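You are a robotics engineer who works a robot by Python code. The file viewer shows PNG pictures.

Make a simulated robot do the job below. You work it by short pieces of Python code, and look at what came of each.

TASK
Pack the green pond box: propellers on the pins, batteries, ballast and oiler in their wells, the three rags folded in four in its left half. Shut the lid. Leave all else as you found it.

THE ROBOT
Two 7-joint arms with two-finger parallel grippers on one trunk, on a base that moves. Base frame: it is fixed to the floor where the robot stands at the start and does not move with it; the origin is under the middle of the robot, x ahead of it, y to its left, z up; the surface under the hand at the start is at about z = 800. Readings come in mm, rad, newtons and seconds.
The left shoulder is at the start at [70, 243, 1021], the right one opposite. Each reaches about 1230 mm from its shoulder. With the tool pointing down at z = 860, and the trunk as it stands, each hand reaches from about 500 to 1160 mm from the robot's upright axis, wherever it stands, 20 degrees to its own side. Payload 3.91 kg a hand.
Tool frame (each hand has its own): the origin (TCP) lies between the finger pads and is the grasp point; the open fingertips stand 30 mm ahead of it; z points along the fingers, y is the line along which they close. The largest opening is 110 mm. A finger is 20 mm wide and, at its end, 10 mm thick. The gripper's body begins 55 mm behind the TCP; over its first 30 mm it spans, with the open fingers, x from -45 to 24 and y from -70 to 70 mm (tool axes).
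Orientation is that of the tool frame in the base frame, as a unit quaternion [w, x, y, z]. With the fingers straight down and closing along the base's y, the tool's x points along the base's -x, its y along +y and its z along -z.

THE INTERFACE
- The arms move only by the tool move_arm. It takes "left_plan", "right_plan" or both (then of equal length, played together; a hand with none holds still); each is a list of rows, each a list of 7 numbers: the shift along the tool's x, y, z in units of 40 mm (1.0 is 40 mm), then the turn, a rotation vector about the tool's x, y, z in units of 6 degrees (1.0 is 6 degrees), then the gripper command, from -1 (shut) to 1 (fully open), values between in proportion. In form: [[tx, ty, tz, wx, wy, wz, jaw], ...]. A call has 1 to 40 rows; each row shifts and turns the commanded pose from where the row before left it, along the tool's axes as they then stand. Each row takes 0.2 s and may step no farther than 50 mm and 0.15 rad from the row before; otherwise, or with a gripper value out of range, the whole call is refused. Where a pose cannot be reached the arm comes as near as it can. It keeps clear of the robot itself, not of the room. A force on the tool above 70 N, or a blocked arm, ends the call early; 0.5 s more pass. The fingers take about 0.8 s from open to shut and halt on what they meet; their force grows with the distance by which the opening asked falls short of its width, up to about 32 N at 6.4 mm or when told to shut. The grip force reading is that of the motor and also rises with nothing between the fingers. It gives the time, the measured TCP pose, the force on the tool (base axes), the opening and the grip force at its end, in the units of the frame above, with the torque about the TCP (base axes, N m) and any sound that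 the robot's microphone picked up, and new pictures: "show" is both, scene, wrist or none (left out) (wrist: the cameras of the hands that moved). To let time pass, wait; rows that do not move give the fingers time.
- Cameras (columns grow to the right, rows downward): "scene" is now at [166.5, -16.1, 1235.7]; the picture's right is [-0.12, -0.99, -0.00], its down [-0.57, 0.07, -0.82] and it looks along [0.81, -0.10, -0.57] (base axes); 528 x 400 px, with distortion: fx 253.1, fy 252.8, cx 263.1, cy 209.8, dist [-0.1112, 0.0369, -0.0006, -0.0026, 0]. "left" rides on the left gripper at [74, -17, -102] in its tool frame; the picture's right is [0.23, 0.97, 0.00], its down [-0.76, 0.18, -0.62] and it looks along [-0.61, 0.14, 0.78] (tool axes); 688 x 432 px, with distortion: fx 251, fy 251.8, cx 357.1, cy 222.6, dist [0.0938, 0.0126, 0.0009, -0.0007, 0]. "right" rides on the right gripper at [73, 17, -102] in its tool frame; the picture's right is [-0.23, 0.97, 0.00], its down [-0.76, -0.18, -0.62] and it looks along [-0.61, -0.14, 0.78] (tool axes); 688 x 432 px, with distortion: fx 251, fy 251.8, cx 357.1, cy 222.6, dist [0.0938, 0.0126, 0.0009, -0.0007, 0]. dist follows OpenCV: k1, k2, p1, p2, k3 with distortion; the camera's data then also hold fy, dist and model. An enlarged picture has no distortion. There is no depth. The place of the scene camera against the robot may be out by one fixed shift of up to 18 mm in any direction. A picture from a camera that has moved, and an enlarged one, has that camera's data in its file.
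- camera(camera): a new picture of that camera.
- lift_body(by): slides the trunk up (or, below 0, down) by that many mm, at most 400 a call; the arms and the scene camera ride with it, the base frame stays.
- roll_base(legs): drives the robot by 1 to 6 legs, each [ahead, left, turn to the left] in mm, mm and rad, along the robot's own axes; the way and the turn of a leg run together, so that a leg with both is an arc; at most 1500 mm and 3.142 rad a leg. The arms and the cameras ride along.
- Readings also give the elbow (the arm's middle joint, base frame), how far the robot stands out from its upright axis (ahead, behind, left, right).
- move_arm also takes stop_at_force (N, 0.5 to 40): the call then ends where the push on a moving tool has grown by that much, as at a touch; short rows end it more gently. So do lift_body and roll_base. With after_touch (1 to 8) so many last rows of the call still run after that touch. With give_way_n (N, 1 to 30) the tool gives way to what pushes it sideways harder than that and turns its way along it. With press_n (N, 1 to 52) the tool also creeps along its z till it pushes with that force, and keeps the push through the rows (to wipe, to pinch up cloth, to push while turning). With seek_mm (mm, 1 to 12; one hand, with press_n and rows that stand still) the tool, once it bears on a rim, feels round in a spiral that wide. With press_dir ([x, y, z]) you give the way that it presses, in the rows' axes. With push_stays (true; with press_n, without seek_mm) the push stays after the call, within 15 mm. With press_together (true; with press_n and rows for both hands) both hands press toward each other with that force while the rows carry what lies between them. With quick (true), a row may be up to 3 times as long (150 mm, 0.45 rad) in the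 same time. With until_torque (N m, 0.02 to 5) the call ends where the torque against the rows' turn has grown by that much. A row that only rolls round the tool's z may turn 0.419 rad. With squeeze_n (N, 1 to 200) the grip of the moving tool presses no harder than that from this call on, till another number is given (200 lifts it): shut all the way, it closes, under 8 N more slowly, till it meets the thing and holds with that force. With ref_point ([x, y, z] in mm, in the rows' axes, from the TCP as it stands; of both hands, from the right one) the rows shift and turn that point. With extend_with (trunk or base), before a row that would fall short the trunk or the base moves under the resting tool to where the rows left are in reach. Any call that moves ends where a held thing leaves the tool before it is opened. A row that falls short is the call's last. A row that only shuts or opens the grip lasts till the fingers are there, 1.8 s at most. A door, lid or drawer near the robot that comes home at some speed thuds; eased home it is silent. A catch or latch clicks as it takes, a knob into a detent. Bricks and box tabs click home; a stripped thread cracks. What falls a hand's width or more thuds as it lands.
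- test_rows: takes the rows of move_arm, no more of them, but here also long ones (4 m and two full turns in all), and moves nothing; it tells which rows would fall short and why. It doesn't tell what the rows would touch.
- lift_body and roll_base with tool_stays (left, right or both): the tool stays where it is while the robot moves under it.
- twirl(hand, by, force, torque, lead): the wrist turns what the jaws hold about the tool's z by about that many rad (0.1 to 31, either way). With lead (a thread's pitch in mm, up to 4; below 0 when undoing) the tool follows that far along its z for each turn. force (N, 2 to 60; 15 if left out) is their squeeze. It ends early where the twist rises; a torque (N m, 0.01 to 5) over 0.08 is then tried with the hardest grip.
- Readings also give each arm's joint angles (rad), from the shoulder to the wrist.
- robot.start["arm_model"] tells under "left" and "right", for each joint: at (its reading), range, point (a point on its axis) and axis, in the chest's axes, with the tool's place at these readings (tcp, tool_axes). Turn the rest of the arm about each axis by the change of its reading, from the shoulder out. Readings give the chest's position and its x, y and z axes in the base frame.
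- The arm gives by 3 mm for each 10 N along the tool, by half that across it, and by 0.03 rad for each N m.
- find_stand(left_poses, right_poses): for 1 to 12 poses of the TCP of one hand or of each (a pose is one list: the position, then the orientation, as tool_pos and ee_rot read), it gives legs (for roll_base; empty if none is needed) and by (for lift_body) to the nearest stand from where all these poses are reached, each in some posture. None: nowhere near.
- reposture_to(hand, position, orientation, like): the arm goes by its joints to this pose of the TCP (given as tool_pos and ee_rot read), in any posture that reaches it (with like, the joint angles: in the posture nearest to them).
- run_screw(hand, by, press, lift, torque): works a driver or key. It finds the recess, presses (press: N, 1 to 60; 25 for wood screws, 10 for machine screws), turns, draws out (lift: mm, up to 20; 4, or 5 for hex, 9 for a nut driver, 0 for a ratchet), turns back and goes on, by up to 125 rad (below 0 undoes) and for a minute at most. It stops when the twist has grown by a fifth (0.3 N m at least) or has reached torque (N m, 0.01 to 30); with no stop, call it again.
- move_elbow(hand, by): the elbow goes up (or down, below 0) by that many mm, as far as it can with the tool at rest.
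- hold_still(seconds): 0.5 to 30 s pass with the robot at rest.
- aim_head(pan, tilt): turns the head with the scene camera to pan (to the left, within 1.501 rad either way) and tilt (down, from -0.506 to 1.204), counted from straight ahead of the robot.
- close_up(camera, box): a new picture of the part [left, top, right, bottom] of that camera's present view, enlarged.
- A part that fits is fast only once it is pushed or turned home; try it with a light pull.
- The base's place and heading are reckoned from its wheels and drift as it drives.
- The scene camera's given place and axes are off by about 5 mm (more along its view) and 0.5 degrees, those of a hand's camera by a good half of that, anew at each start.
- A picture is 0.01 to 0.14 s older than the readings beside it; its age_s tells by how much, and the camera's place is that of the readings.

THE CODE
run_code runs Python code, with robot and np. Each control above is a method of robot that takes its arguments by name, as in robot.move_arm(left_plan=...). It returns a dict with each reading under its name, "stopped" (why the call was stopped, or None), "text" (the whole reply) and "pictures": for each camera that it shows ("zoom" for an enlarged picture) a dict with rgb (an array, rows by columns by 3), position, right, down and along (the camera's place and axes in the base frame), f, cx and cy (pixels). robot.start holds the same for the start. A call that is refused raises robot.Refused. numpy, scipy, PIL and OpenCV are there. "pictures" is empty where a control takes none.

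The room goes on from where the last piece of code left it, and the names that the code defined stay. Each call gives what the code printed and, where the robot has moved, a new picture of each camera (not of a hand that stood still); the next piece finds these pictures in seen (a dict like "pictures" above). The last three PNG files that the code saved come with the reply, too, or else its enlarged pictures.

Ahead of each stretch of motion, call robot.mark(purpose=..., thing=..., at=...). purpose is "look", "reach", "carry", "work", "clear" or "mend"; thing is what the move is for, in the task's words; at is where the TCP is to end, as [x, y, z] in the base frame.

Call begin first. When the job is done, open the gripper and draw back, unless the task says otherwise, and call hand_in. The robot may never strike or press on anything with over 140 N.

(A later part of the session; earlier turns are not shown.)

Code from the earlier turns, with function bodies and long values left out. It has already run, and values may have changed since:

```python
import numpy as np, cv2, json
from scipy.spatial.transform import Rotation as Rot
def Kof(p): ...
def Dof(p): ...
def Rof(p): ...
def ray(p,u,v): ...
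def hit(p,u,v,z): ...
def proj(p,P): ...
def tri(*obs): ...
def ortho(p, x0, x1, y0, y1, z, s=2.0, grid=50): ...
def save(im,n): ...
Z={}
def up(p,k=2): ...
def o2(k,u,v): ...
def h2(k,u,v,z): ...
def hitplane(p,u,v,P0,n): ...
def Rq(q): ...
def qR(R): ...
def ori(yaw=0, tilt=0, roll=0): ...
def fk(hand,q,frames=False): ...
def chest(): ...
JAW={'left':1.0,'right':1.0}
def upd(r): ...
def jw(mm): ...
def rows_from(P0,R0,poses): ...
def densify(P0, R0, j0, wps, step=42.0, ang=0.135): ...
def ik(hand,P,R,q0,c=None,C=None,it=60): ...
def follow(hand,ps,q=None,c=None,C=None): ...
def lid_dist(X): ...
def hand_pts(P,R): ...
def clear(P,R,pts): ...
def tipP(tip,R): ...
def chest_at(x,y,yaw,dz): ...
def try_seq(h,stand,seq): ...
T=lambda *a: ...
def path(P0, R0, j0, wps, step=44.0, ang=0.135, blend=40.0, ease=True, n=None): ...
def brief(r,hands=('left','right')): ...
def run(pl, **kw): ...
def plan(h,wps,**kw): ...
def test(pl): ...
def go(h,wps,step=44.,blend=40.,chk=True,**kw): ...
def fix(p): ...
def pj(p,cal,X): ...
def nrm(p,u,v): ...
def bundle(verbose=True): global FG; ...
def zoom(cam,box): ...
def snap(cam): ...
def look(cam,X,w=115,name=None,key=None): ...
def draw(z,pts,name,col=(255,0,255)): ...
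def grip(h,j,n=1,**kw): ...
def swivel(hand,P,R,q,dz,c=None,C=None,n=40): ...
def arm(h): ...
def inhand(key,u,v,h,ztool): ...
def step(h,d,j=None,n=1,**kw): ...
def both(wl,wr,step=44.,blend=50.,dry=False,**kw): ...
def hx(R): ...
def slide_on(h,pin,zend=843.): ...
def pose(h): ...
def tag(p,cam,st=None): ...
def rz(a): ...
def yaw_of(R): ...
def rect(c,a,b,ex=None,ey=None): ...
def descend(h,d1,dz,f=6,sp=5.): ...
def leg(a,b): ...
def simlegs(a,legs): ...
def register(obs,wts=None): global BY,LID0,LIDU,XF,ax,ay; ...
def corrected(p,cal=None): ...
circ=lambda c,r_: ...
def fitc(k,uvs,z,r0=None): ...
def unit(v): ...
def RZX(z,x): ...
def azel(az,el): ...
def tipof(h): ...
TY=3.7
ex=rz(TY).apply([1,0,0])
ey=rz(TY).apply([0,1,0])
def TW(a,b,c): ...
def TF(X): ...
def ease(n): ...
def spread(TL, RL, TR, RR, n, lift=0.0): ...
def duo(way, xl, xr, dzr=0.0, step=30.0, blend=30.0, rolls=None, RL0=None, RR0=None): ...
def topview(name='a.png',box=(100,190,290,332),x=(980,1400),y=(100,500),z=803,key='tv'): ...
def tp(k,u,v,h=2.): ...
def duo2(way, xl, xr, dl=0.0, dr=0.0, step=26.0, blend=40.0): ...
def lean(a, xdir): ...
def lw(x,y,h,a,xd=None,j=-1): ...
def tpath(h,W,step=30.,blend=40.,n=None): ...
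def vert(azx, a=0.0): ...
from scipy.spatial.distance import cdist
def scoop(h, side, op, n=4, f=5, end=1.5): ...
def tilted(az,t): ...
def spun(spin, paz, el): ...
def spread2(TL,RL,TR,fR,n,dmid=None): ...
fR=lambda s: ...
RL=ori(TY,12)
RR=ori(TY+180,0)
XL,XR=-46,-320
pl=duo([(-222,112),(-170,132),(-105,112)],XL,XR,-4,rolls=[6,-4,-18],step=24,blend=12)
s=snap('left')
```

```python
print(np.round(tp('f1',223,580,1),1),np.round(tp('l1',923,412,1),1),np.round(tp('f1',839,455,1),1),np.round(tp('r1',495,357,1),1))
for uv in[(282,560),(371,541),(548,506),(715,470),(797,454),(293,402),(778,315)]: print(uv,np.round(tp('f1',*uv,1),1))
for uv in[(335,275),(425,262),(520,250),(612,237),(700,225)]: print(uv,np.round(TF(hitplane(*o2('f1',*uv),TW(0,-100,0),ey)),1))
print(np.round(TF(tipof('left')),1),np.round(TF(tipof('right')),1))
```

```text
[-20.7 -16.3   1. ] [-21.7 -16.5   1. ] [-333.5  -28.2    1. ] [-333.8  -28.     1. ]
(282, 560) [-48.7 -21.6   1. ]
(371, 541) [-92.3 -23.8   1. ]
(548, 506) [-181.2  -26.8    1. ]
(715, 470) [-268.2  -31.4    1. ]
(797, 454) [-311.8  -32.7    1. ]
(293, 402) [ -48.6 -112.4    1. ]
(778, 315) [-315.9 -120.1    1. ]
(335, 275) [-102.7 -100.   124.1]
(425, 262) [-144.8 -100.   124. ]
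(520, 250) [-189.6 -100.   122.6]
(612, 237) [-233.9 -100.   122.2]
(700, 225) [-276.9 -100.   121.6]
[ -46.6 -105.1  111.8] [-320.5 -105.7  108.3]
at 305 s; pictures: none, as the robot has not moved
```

```python
def duo3(WL,WR,rolls,step=22.,blend=30.):
    out={};W={h:[(TW(*p),Rot.from_rotvec(ex*np.radians(a))*R0,JAW[h]) for p,a in zip(w,rolls)] for h,w,R0 in(('left',WL,RL),('right',WR,RR))}
    n=max(len(path(tipof(h),pose(h)[1],JAW[h],W[h],step=step,blend=blend)) for h in W)
    for h in W: out[h]=tpath(h,W[h],step=step,blend=blend,n=n)
    return out
pl=duo3([(-40,-58,68),(-37.5,-37,18)],[(-314,-66,64),(-311.5,-47,15)],[-30,-40])
for h in pl:
    f=follow(h,pl[h]);print(np.round(f[-1][0],2),np.round(f[-1][2][3]),round(hand_pts(*pl[h][-1][:2])[:,2].min()))
robot.mark(purpose='work',thing='blue rag',at=[float(v) for v in pl['left'][-1][0]])
if test(pl): r=run(pl)
z=look('scene',TW(-185,-80,10),w=180,name='a.png',key='f1')
s=snap('right');save(up(s),'c.png');Z['r1']=s
s=snap('left');save(up(s),'b.png');Z['l1']=s
```

```text
[-0.3  0.4 -0.2  2.4 -2.9  1.3 -1.2] [1467.  955.  800.] 831
[ 1.5  0.5 -2.4  2.4 -2.9  1.5  0.7] [ 610.  276. 1236.] 836
7 rows: left hand would fall short: row 6, 7 (row 6: joint 5 at its end (1 is at the shoulder); short by 8.0 mm and 0.017 rad; another posture of the arm reaches the last pose; with extend_with the robot looks for a place from which the rows are in reach)
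at 305 s; pictures: scene, a.png, c.png, b.png
```

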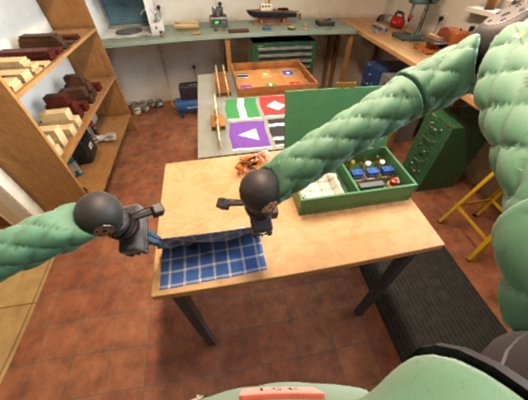

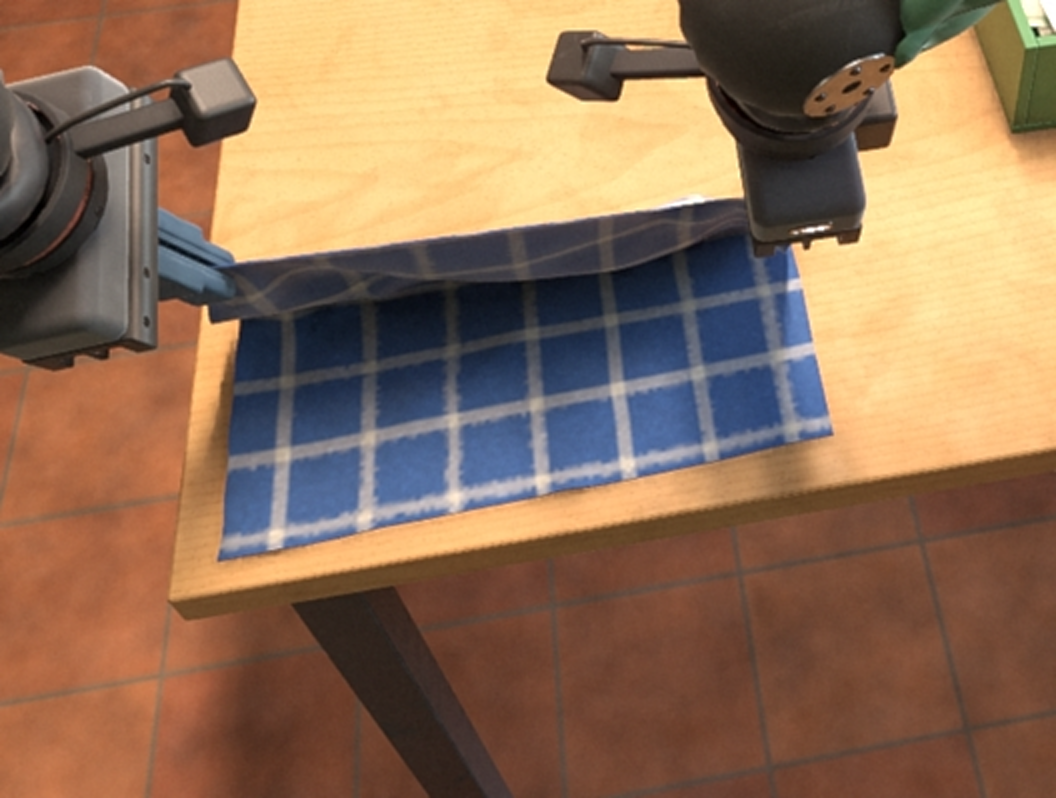

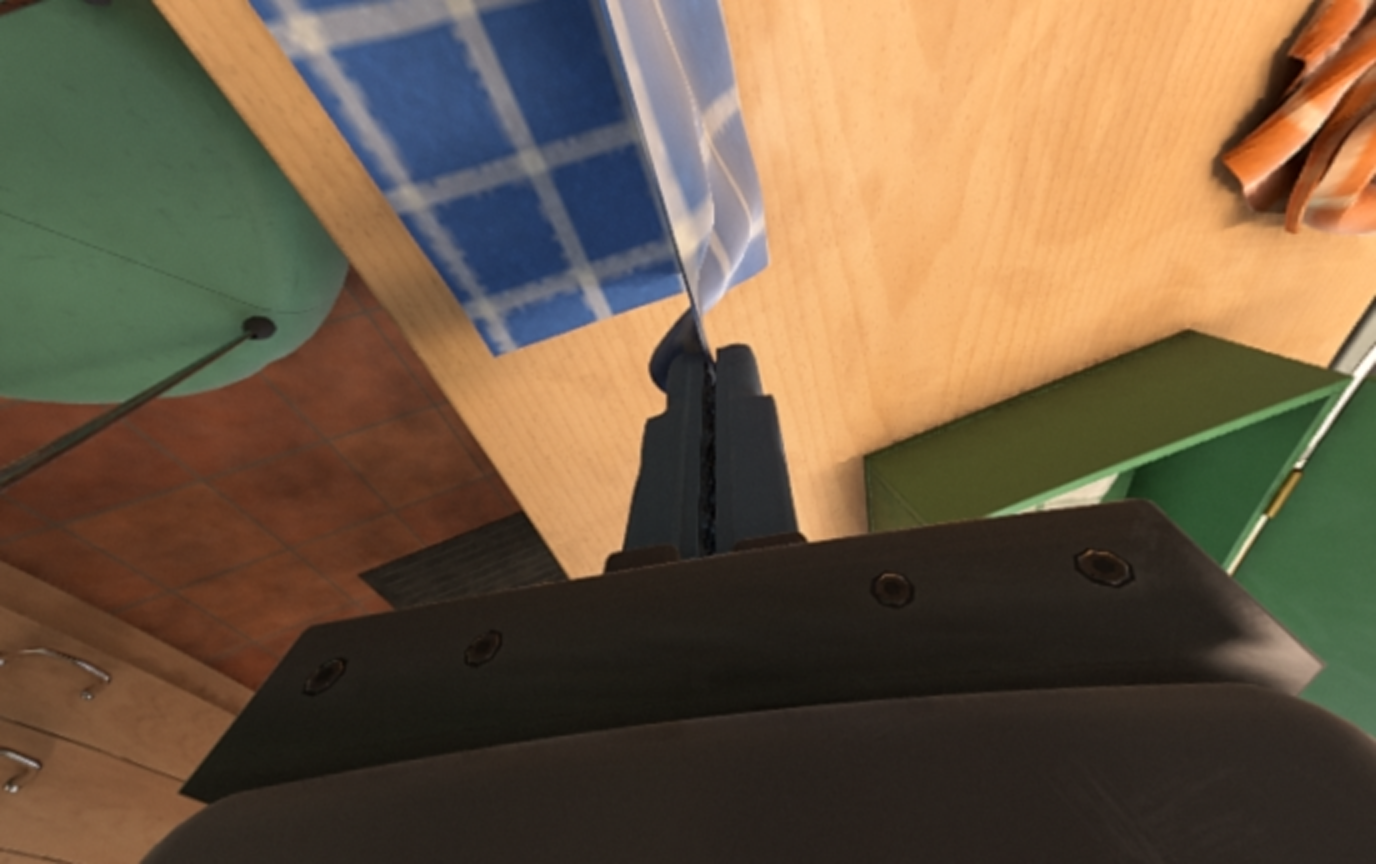

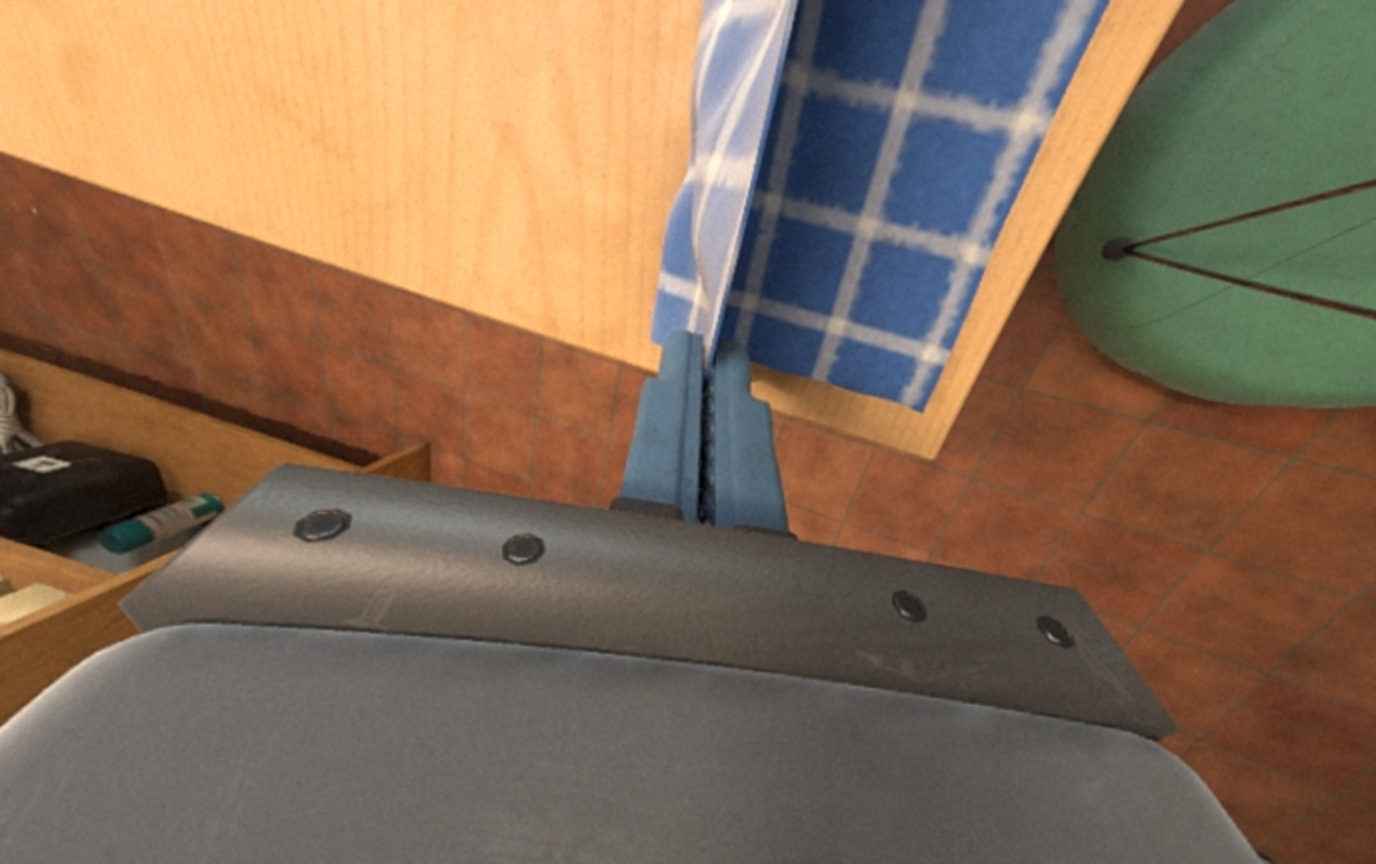

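```python
for rolls in([-24,-30],[-22,-26]):
    pl=duo3([(-40,-58,68),(-37.5,-37,17)],[(-314,-66,64),(-311.5,-47,14)],rolls)
    for h in pl:
        f=follow(h,pl[h]);print(np.round(f[-1][0],2),np.round(f[-1][2][3]))
    ok=test(pl)
    if ok and max(abs(follow(h,pl[h])[-1][0][4]) for h in pl)<2.75: break
robot.mark(purpose='work',thing='blue rag',at=[float(v) for v in pl['left'][-1][0]])
if ok: r=run(pl)
z=look('scene',TW(-185,-80,10),w=180,name='a.png',key='f1')
s=snap('right');save(up(s),'c.png');Z['r1']=s
s=snap('left');save(up(s),'b.png');Z['l1']=s
```

```text
[ 0.6  1.1 -1.3  2.4 -2.8  1.2 -0.2] [1762.  686. 1065.]
[ 1.5  0.5 -2.3  2.4 -2.7  1.4  0.6] [ 589.  283. 1251.]
7 rows: every row is in reach
[ 0.6  1.1 -1.3  2.4 -2.7  1.2 -0.3] [1761.  678. 1068.]
[ 1.6  0.6 -2.3  2.4 -2.6  1.3  0.6] [ 584.  284. 1260.]
7 rows: every row is in reach
t=307.2 stop=None
 left P=[1273.1, 393.7, 844.0] open=2.0 grip=31.8 F=[0.1, -0.2, 0.0] q=[0.625, 1.093, -1.293, 2.424, -2.677, 1.183, -0.251] elbow=[1760.0, 685.0, 1073.0]
 right P=[993.6, 363.8, 842.2] open=2.0 grip=23.8 F=[0.2, 0.0, 0.8] q=[1.503, 0.579, -2.229, 2.36, -2.583, 1.344, 0.513] elbow=[567.0, 293.0, 1240.0] left joints allow a turn about the tool's z of: [3.491, -4.363] right joints allow a turn about the tool's z of: [3.316, -3.84]
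at 307 s; pictures: scene, right, left, a.png, c.png, b.png
```

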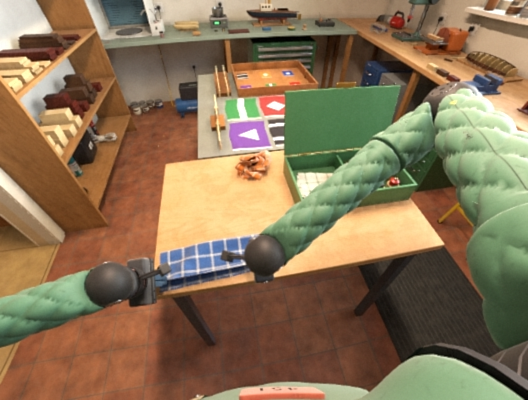

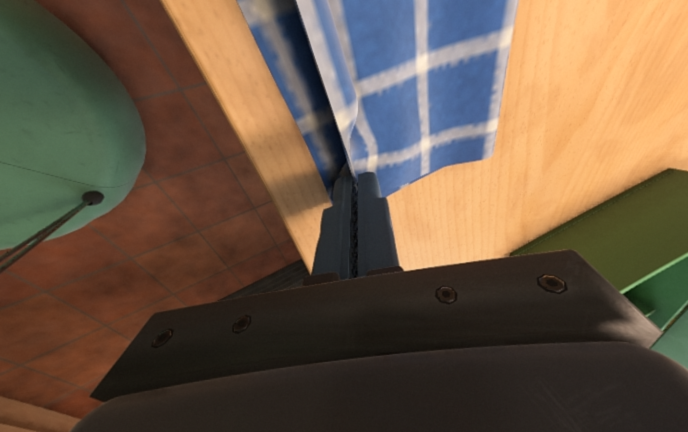

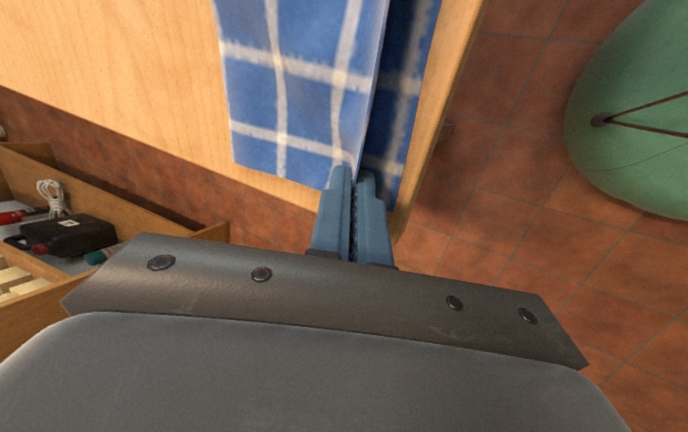

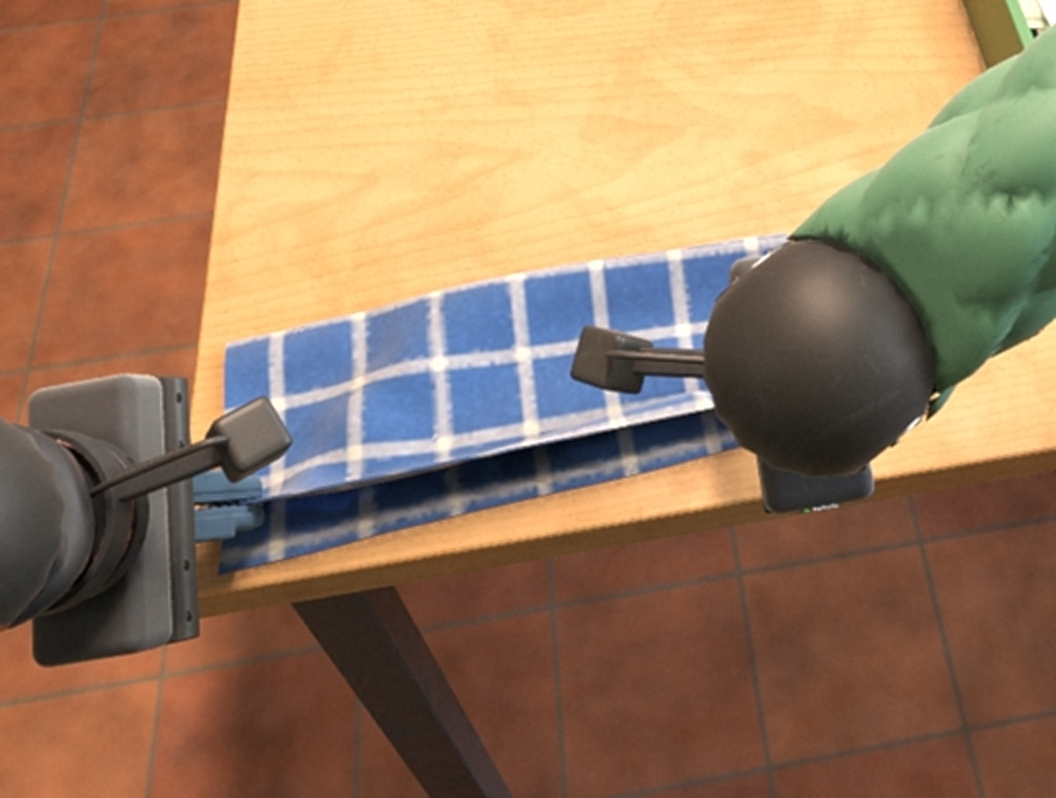

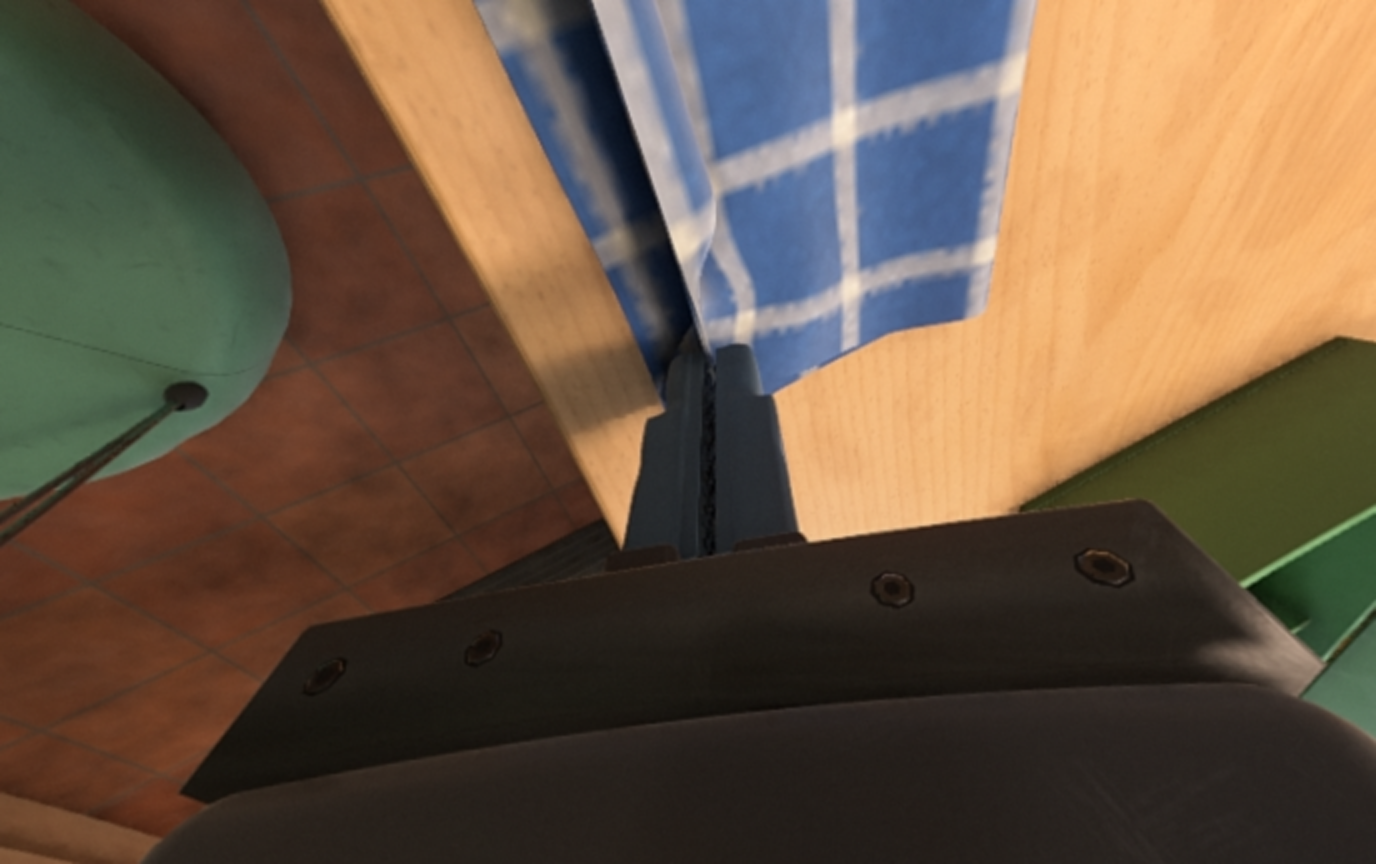

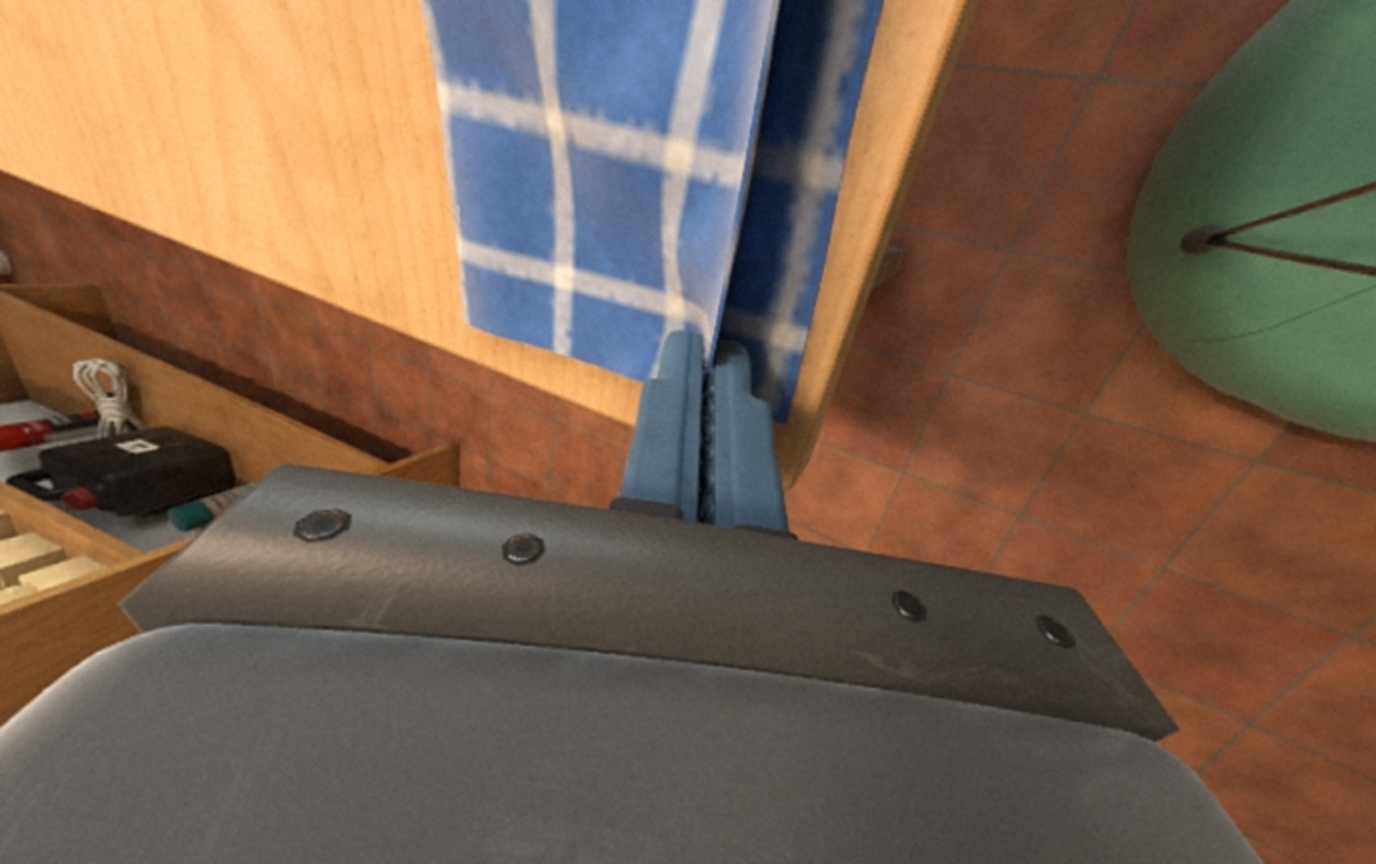

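```python
for a,b in[(('f1',355,453),('l1',678,155)),(('f1',357,381),('l1',555,122)),(('f1',684,330),('r1',843,125))]:
    X,e=T(a,b);print(np.round(TF(X),1),e)
print(np.round(tp('r1',849,285,4),1),np.round(tp('l1',563,277,4),1),np.round(tp('f1',523,353,4),1),np.round(tp('f1',444,441,8),1))
print('lower hem',np.round(tp('f1',219,574,1),1),np.round(tp('f1',545,494,1),1),np.round(tp('f1',715,454,1),1),np.round(tp('r1',660,400,1),1))
```

```text
[-88.  -58.7   9.4] [0.4, 0.4]
[ -87.7 -101.2    8.3] [0.5, 0.5]
[-264.2 -108.8   -3.4] [0.3, 0.3]
[-306.4 -102.6    4. ] [-44.9 -97.9   4. ] [-175.4 -105.8    4. ] [-133.   -57.6    8. ]
lower hem [-21.8  -8.6   1. ] [-182.3  -22.     1. ] [-271.   -28.5    1. ] [-317.7  -31.2    1. ]
at 307 s; pictures: none, as the robot has not moved
```

```python
pl=duo3([(-40,-42,28),(-41.5,-38,16)],[(-314,-66,38),(-315.5,-59,13)],[-26,-26],step=16,blend=8)
robot.mark(purpose='work',thing='blue rag',at=[float(v) for v in pl['right'][-1][0]])
if test(pl): r=run(pl)
z=look('scene',TW(-185,-80,10),w=180,name='a.png',key='f1')
s=snap('right');save(up(s),'c.png');Z['r1']=s
```

```text
5 rows: every row is in reach
t=308.6 stop=None
 left P=[1268.5, 391.3, 843.2] open=2.0 grip=32.2 F=[-0.5, -0.2, 0.1] q=[0.625, 1.082, -1.29, 2.419, -2.67, 1.18, -0.251] elbow=[1757.0, 682.0, 1069.0]
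 right P=[989.3, 351.5, 842.5] open=2.0 grip=23.9 F=[-0.1, 0.1, 4.3] q=[1.511, 0.593, -2.231, 2.346, -2.587, 1.325, 0.494] elbow=[560.0, 296.0, 1244.0] left joints allow a turn about the tool's z of: [3.491, -4.363] right joints allow a turn about the tool's z of: [3.316, -3.84]
at 309 s; pictures: scene, right, left, a.png, c.png
```

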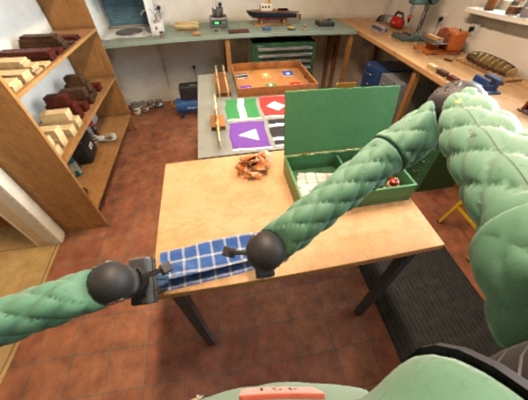

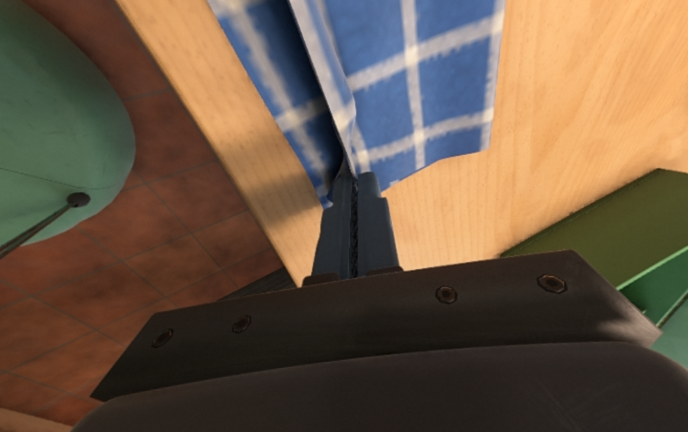

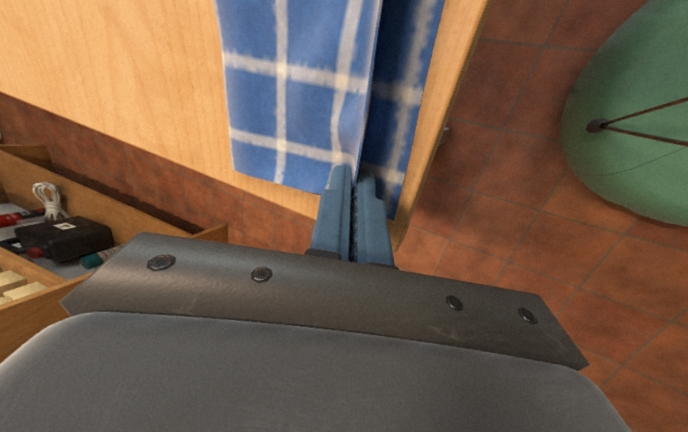

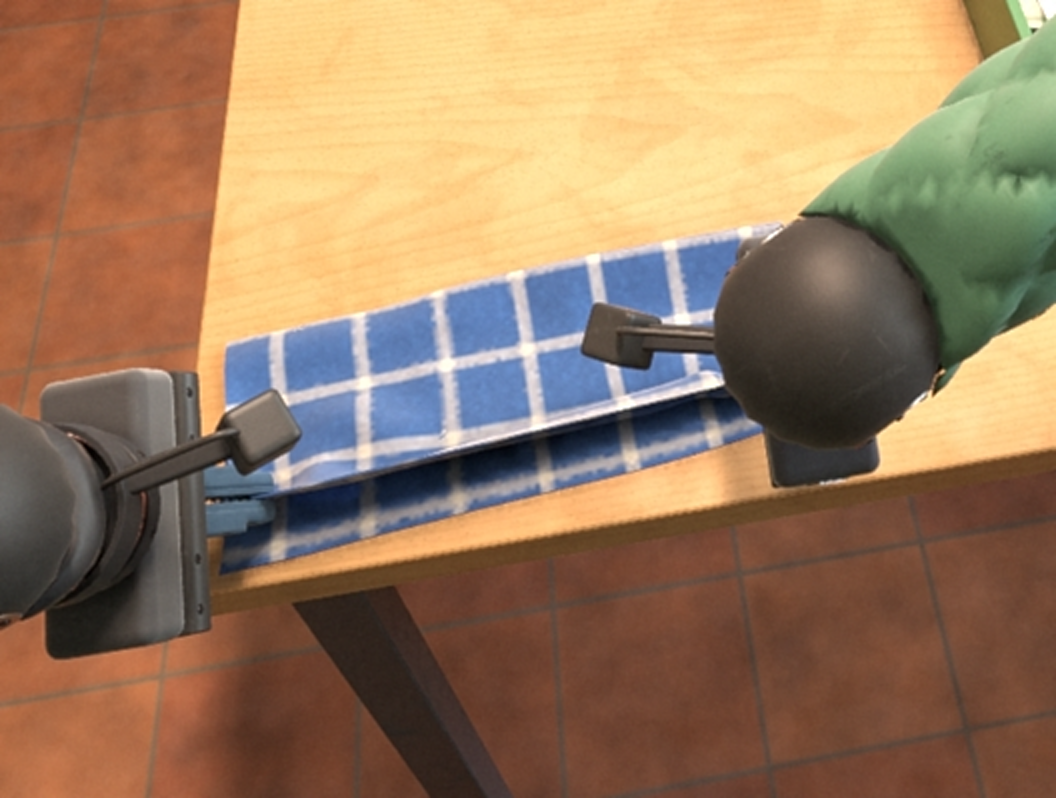

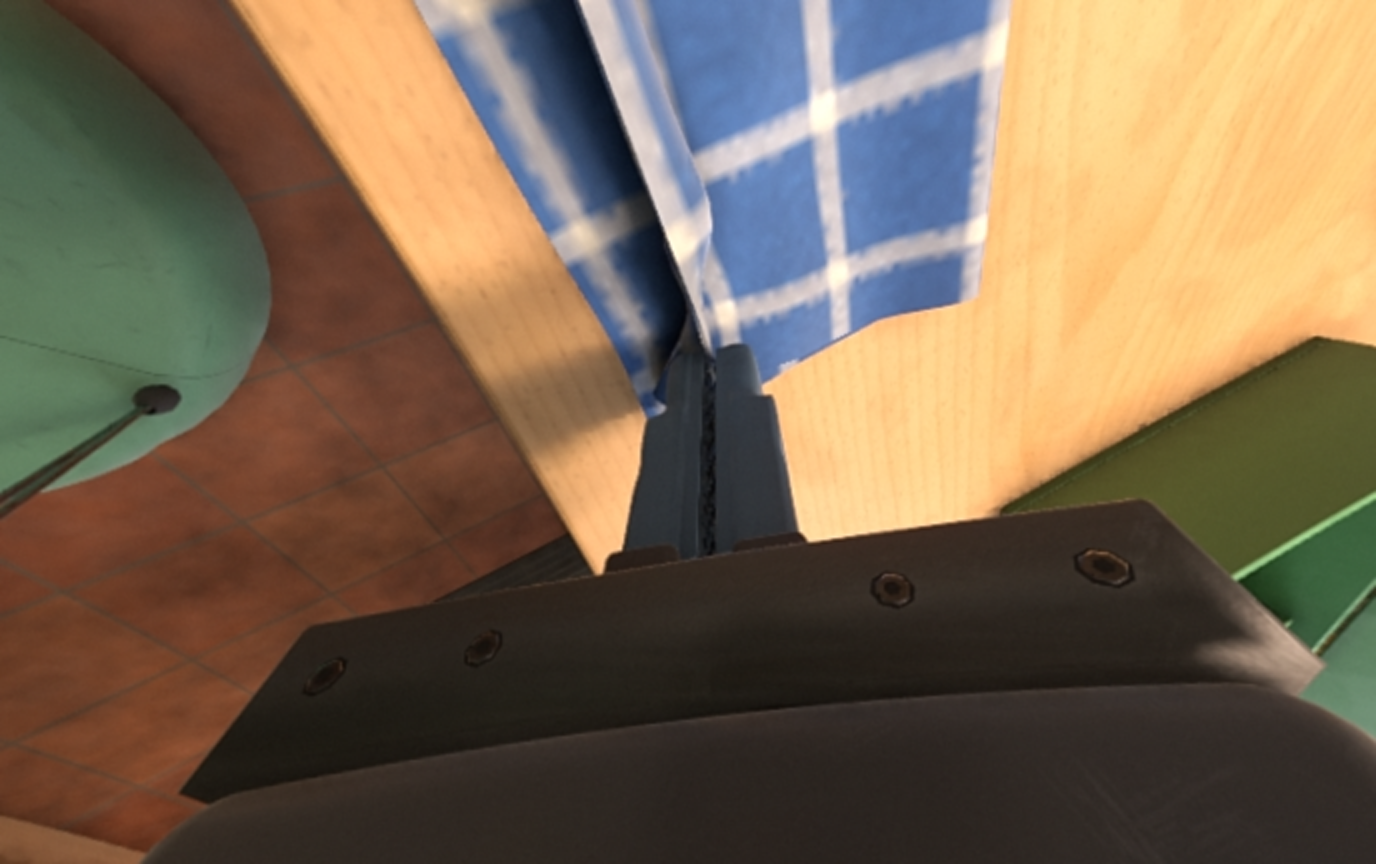

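```python
robot.mark(purpose='clear',thing='blue rag',at=[float(v) for v in pose('left')[0]+[0,10,30]])
r=upd(robot.move_arm(left_plan=[[0,0,0,0,0,0,jw(16)]],right_plan=[[0,0,0,0,0,0,jw(16)]]));JAW['left']=JAW['right']=jw(16)
Pl,Rl=pose('left');Pr,Rr=pose('right')
Rn=lean(-6,-ey)
wl=[(Pl+Rl.apply([0,0,-24])+ey*6,Rl,jw(16)),(TW(-70,-40,125),ori(TY+15,5,0),jw(25)),(TW(-220,-80,130),vert(245),jw(40)),(tipP(TW(-315,-95,62),Rn),Rn,jw(42))]
wr=[(Pr+Rr.apply([0,0,-24])+ey*6,Rr,jw(16)),(TW(-350,-60,135),vert(-10),jw(25)),(TW(-470,-90,190),vert(-55),jw(40)),(TW(-540,-110,215),lean(-7,-ey),jw(44))]
pl,pr=both(wl,wr,dry=True,step=40,blend=30)
print([round(cdist(hand_pts(*a[:2]),hand_pts(*b[:2])).min()) for a,b in zip(pl,pr)])
print(np.round([x[0] for x in follow('left',pl)][::4],2))
robot.mark(purpose='reach',thing='blue rag',at=[float(v) for v in pl[-1][0]])
if test({'left':pl,'right':pr}): r=run({'left':pl,'right':pr})
z=look('scene',TW(-185,-80,10),w=180,name='a.png',key='f1')
s=snap('left');save(up(s),'b.png');Z['l1']=s
s=snap('right');save(up(s),'c.png');Z['r1']=s
```

```text
16 rows: every row is in reach
[108, 102, 95, 87, 83, 78, 74, 73, 74, 78, 88, 101, 104, 106, 114, 120]
[[ 0.6  1.1 -1.3  2.4 -2.6  1.2 -0.2]
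 [ 0.8  0.9 -1.2  2.4 -2.1  1.6 -0. ]
 [ 0.8  0.7 -1.2  2.2 -2.1  1.8  0.5]
 [ 0.9  0.4 -1.2  2.1 -2.1  1.9  1.1]]
16 rows: every row is in reach
t=313.8 stop=None
 left P=[990.3, 304.5, 892.1] open=40.2 grip=0.0 F=[0.2, -0.1, 0.2] q=[1.133, 0.347, -1.541, 1.991, -2.004, 1.733, 1.609] elbow=[1471.0, 361.0, 1074.0]
 right P=[770.4, 272.2, 1015.7] open=43.3 grip=0.1 F=[0.0, 0.0, 0.7] q=[1.803, 1.206, -2.025, 2.267, -1.602, 1.234, 1.052] elbow=[327.0, 518.0, 1330.0] left joints allow a turn about the tool's z of: [4.712, -1.571] right joints allow a turn about the tool's z of: [1.92, -4.014]
at 314 s; pictures: scene, right, left, a.png, b.png, c.png
```

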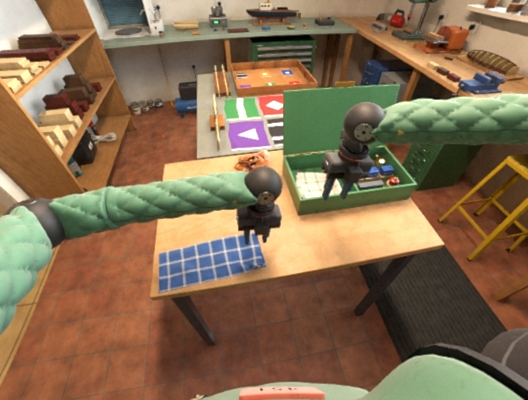

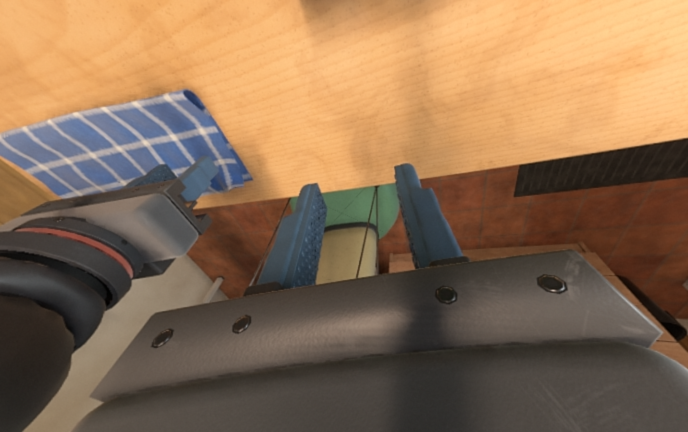

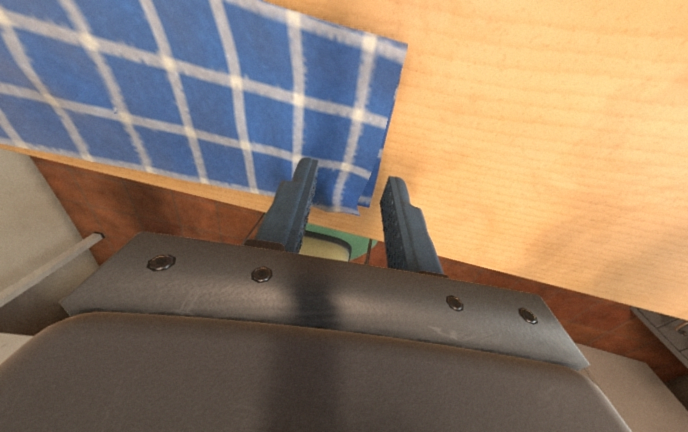

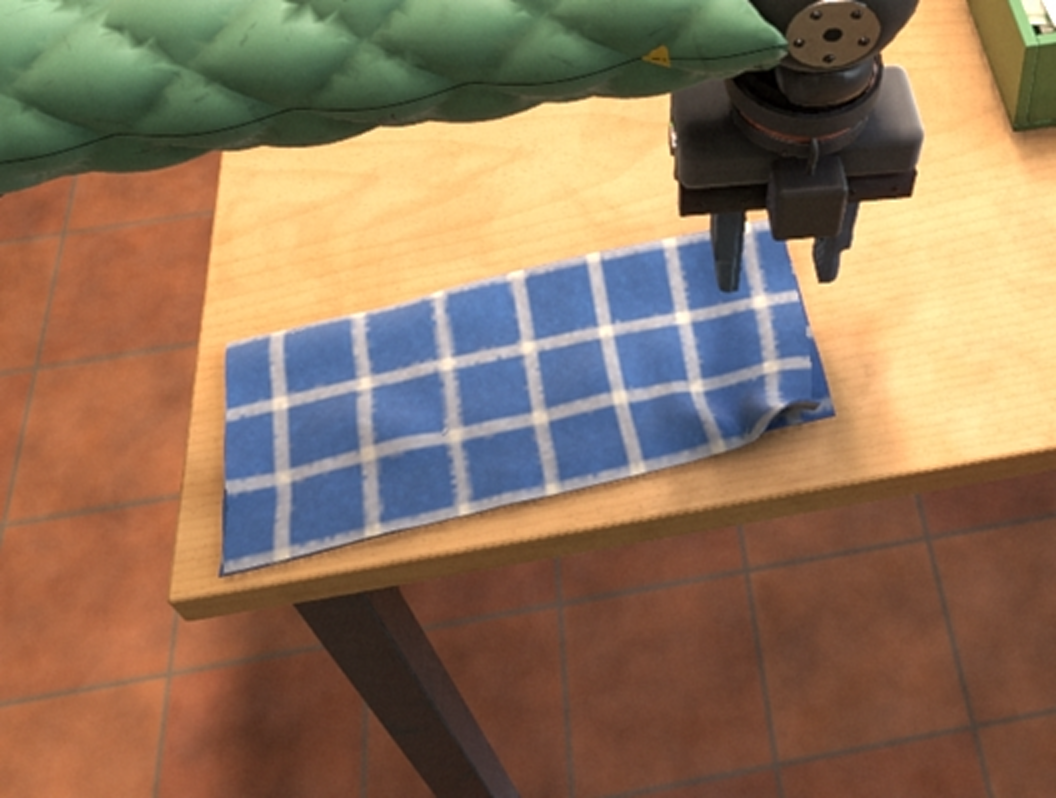

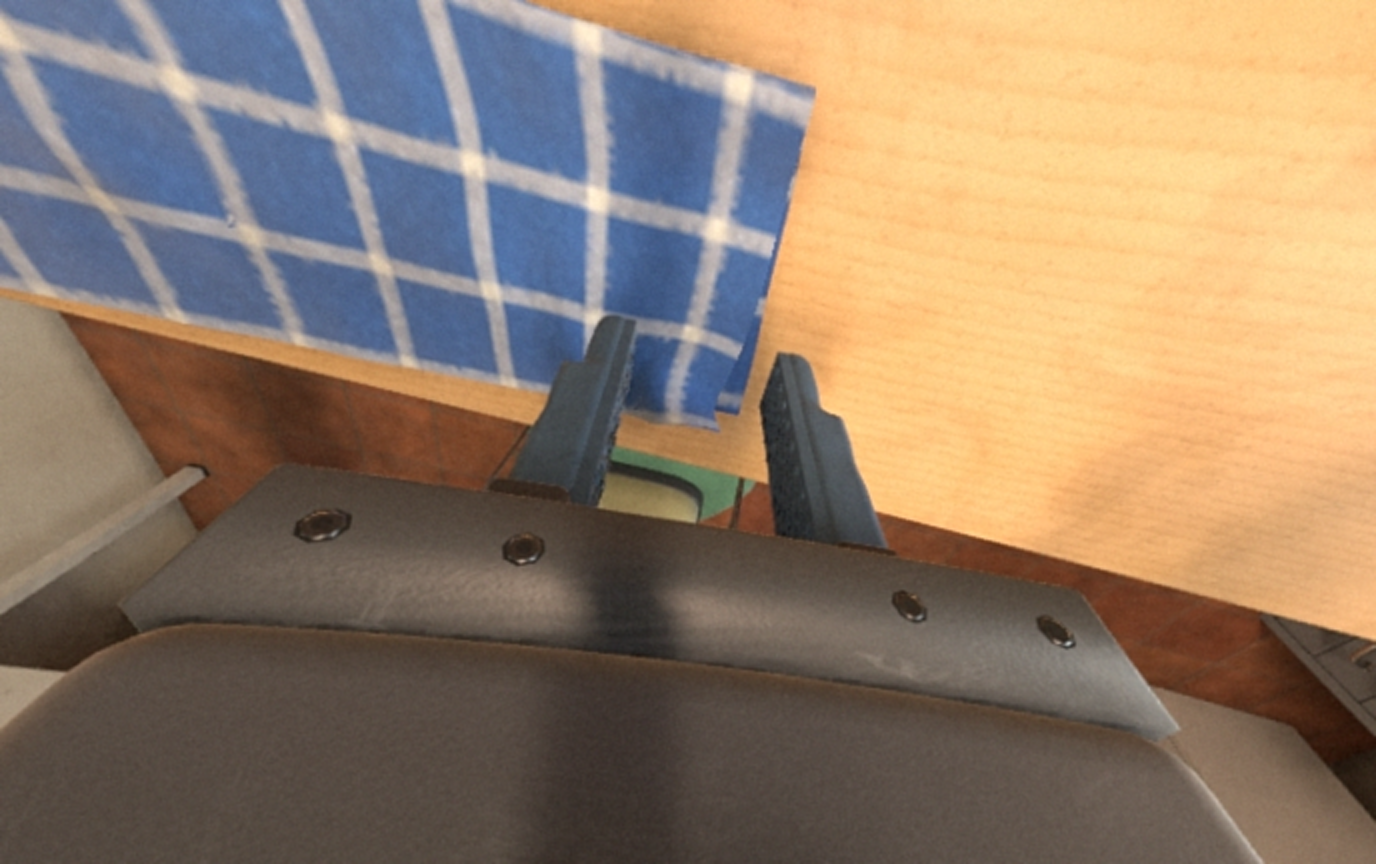

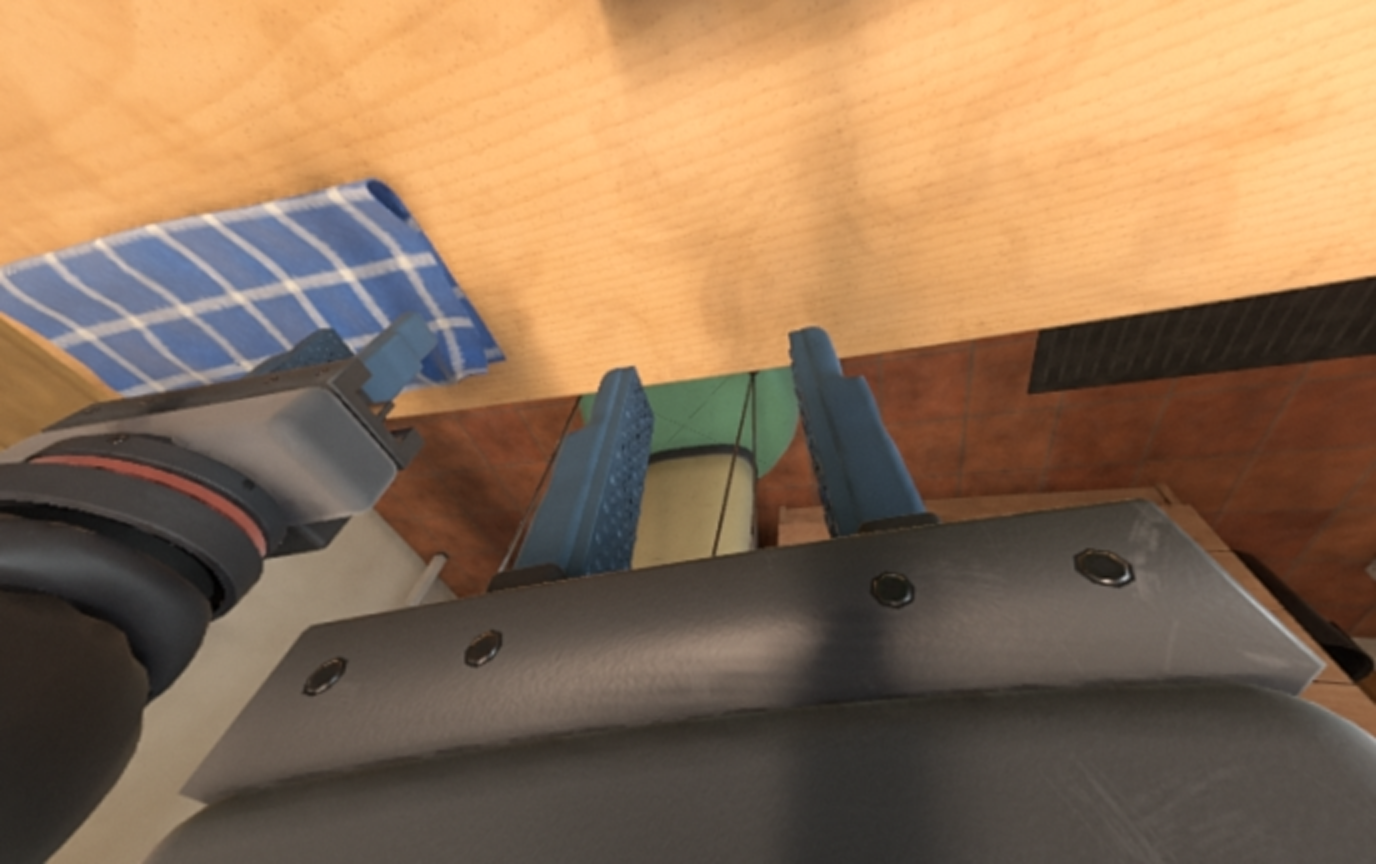

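```python
for n,k,uv in[('fold R','l1',(815,88)),('low mid','l1',(768,285)),('top mid','l1',(772,250)),('top mid2','l1',(752,315)),('low corner','l1',(738,414)),('fold L','f1',(226,347)),('corner L','f1',(221,575)),('mid L','f1',(225,455))]:
    print(n,np.round(tp(k,*uv,3),1))
Rn=rz(2.5)*lean(-3.5,-ey)
hem=tp('l1',768,285,1);tip=TW(hem[0]-4+37/2,-92,5)
robot.mark(purpose='reach',thing='blue rag',at=[float(v) for v in tipP(tip,Rn)])
r=go('left',[(tipP(tip,Rn),Rn,jw(38))],step=24)
j=JAW['left']
r=upd(robot.move_arm(left_plan=[[0,0,0,0,0,0,j]]*4,press_n=6));brief(r,['left']);print(TF(tipof('left')))
z=zoom('left',[260,100,440,260]);save(up(z),'a.png')
```

```text
fold R [-328.3 -161.9    3. ]
low mid [-332.2 -102.7    3. ]
top mid [-329.8 -115.2    3. ]
top mid2 [-329.6  -89.6    3. ]
low corner [-336.5  -42.4    3. ]
fold L [ -14.2 -140.1    3. ]
corner L [-23.8  -7.5   3. ]
mid L [-19.7 -73.4   3. ]
4 rows: every row is in reach
t=315.2 stop=None
 left P=[988.9, 306.7, 835.5] open=37.4 grip=0.2 F=[0.2, 0.0, 0.4] q=[1.066, 0.358, -1.569, 1.95, -2.079, 1.648, 1.609] elbow=[1475.0, 379.0, 1043.0] left joints allow a turn about the tool's z of: [4.712, -1.745]
t=316.2 stop=None
 left P=[989.6, 306.5, 831.9] open=37.1 grip=0.0 F=[0.7, 0.0, 5.6] q=[1.063, 0.361, -1.571, 1.946, -2.086, 1.639, 1.604] elbow=[1476.0, 380.0, 1041.0] left joints allow a turn about the tool's z of: [4.712, -1.745]
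[-317.4  -92.     1. ]
at 316 s; pictures: scene, left, a.png
```

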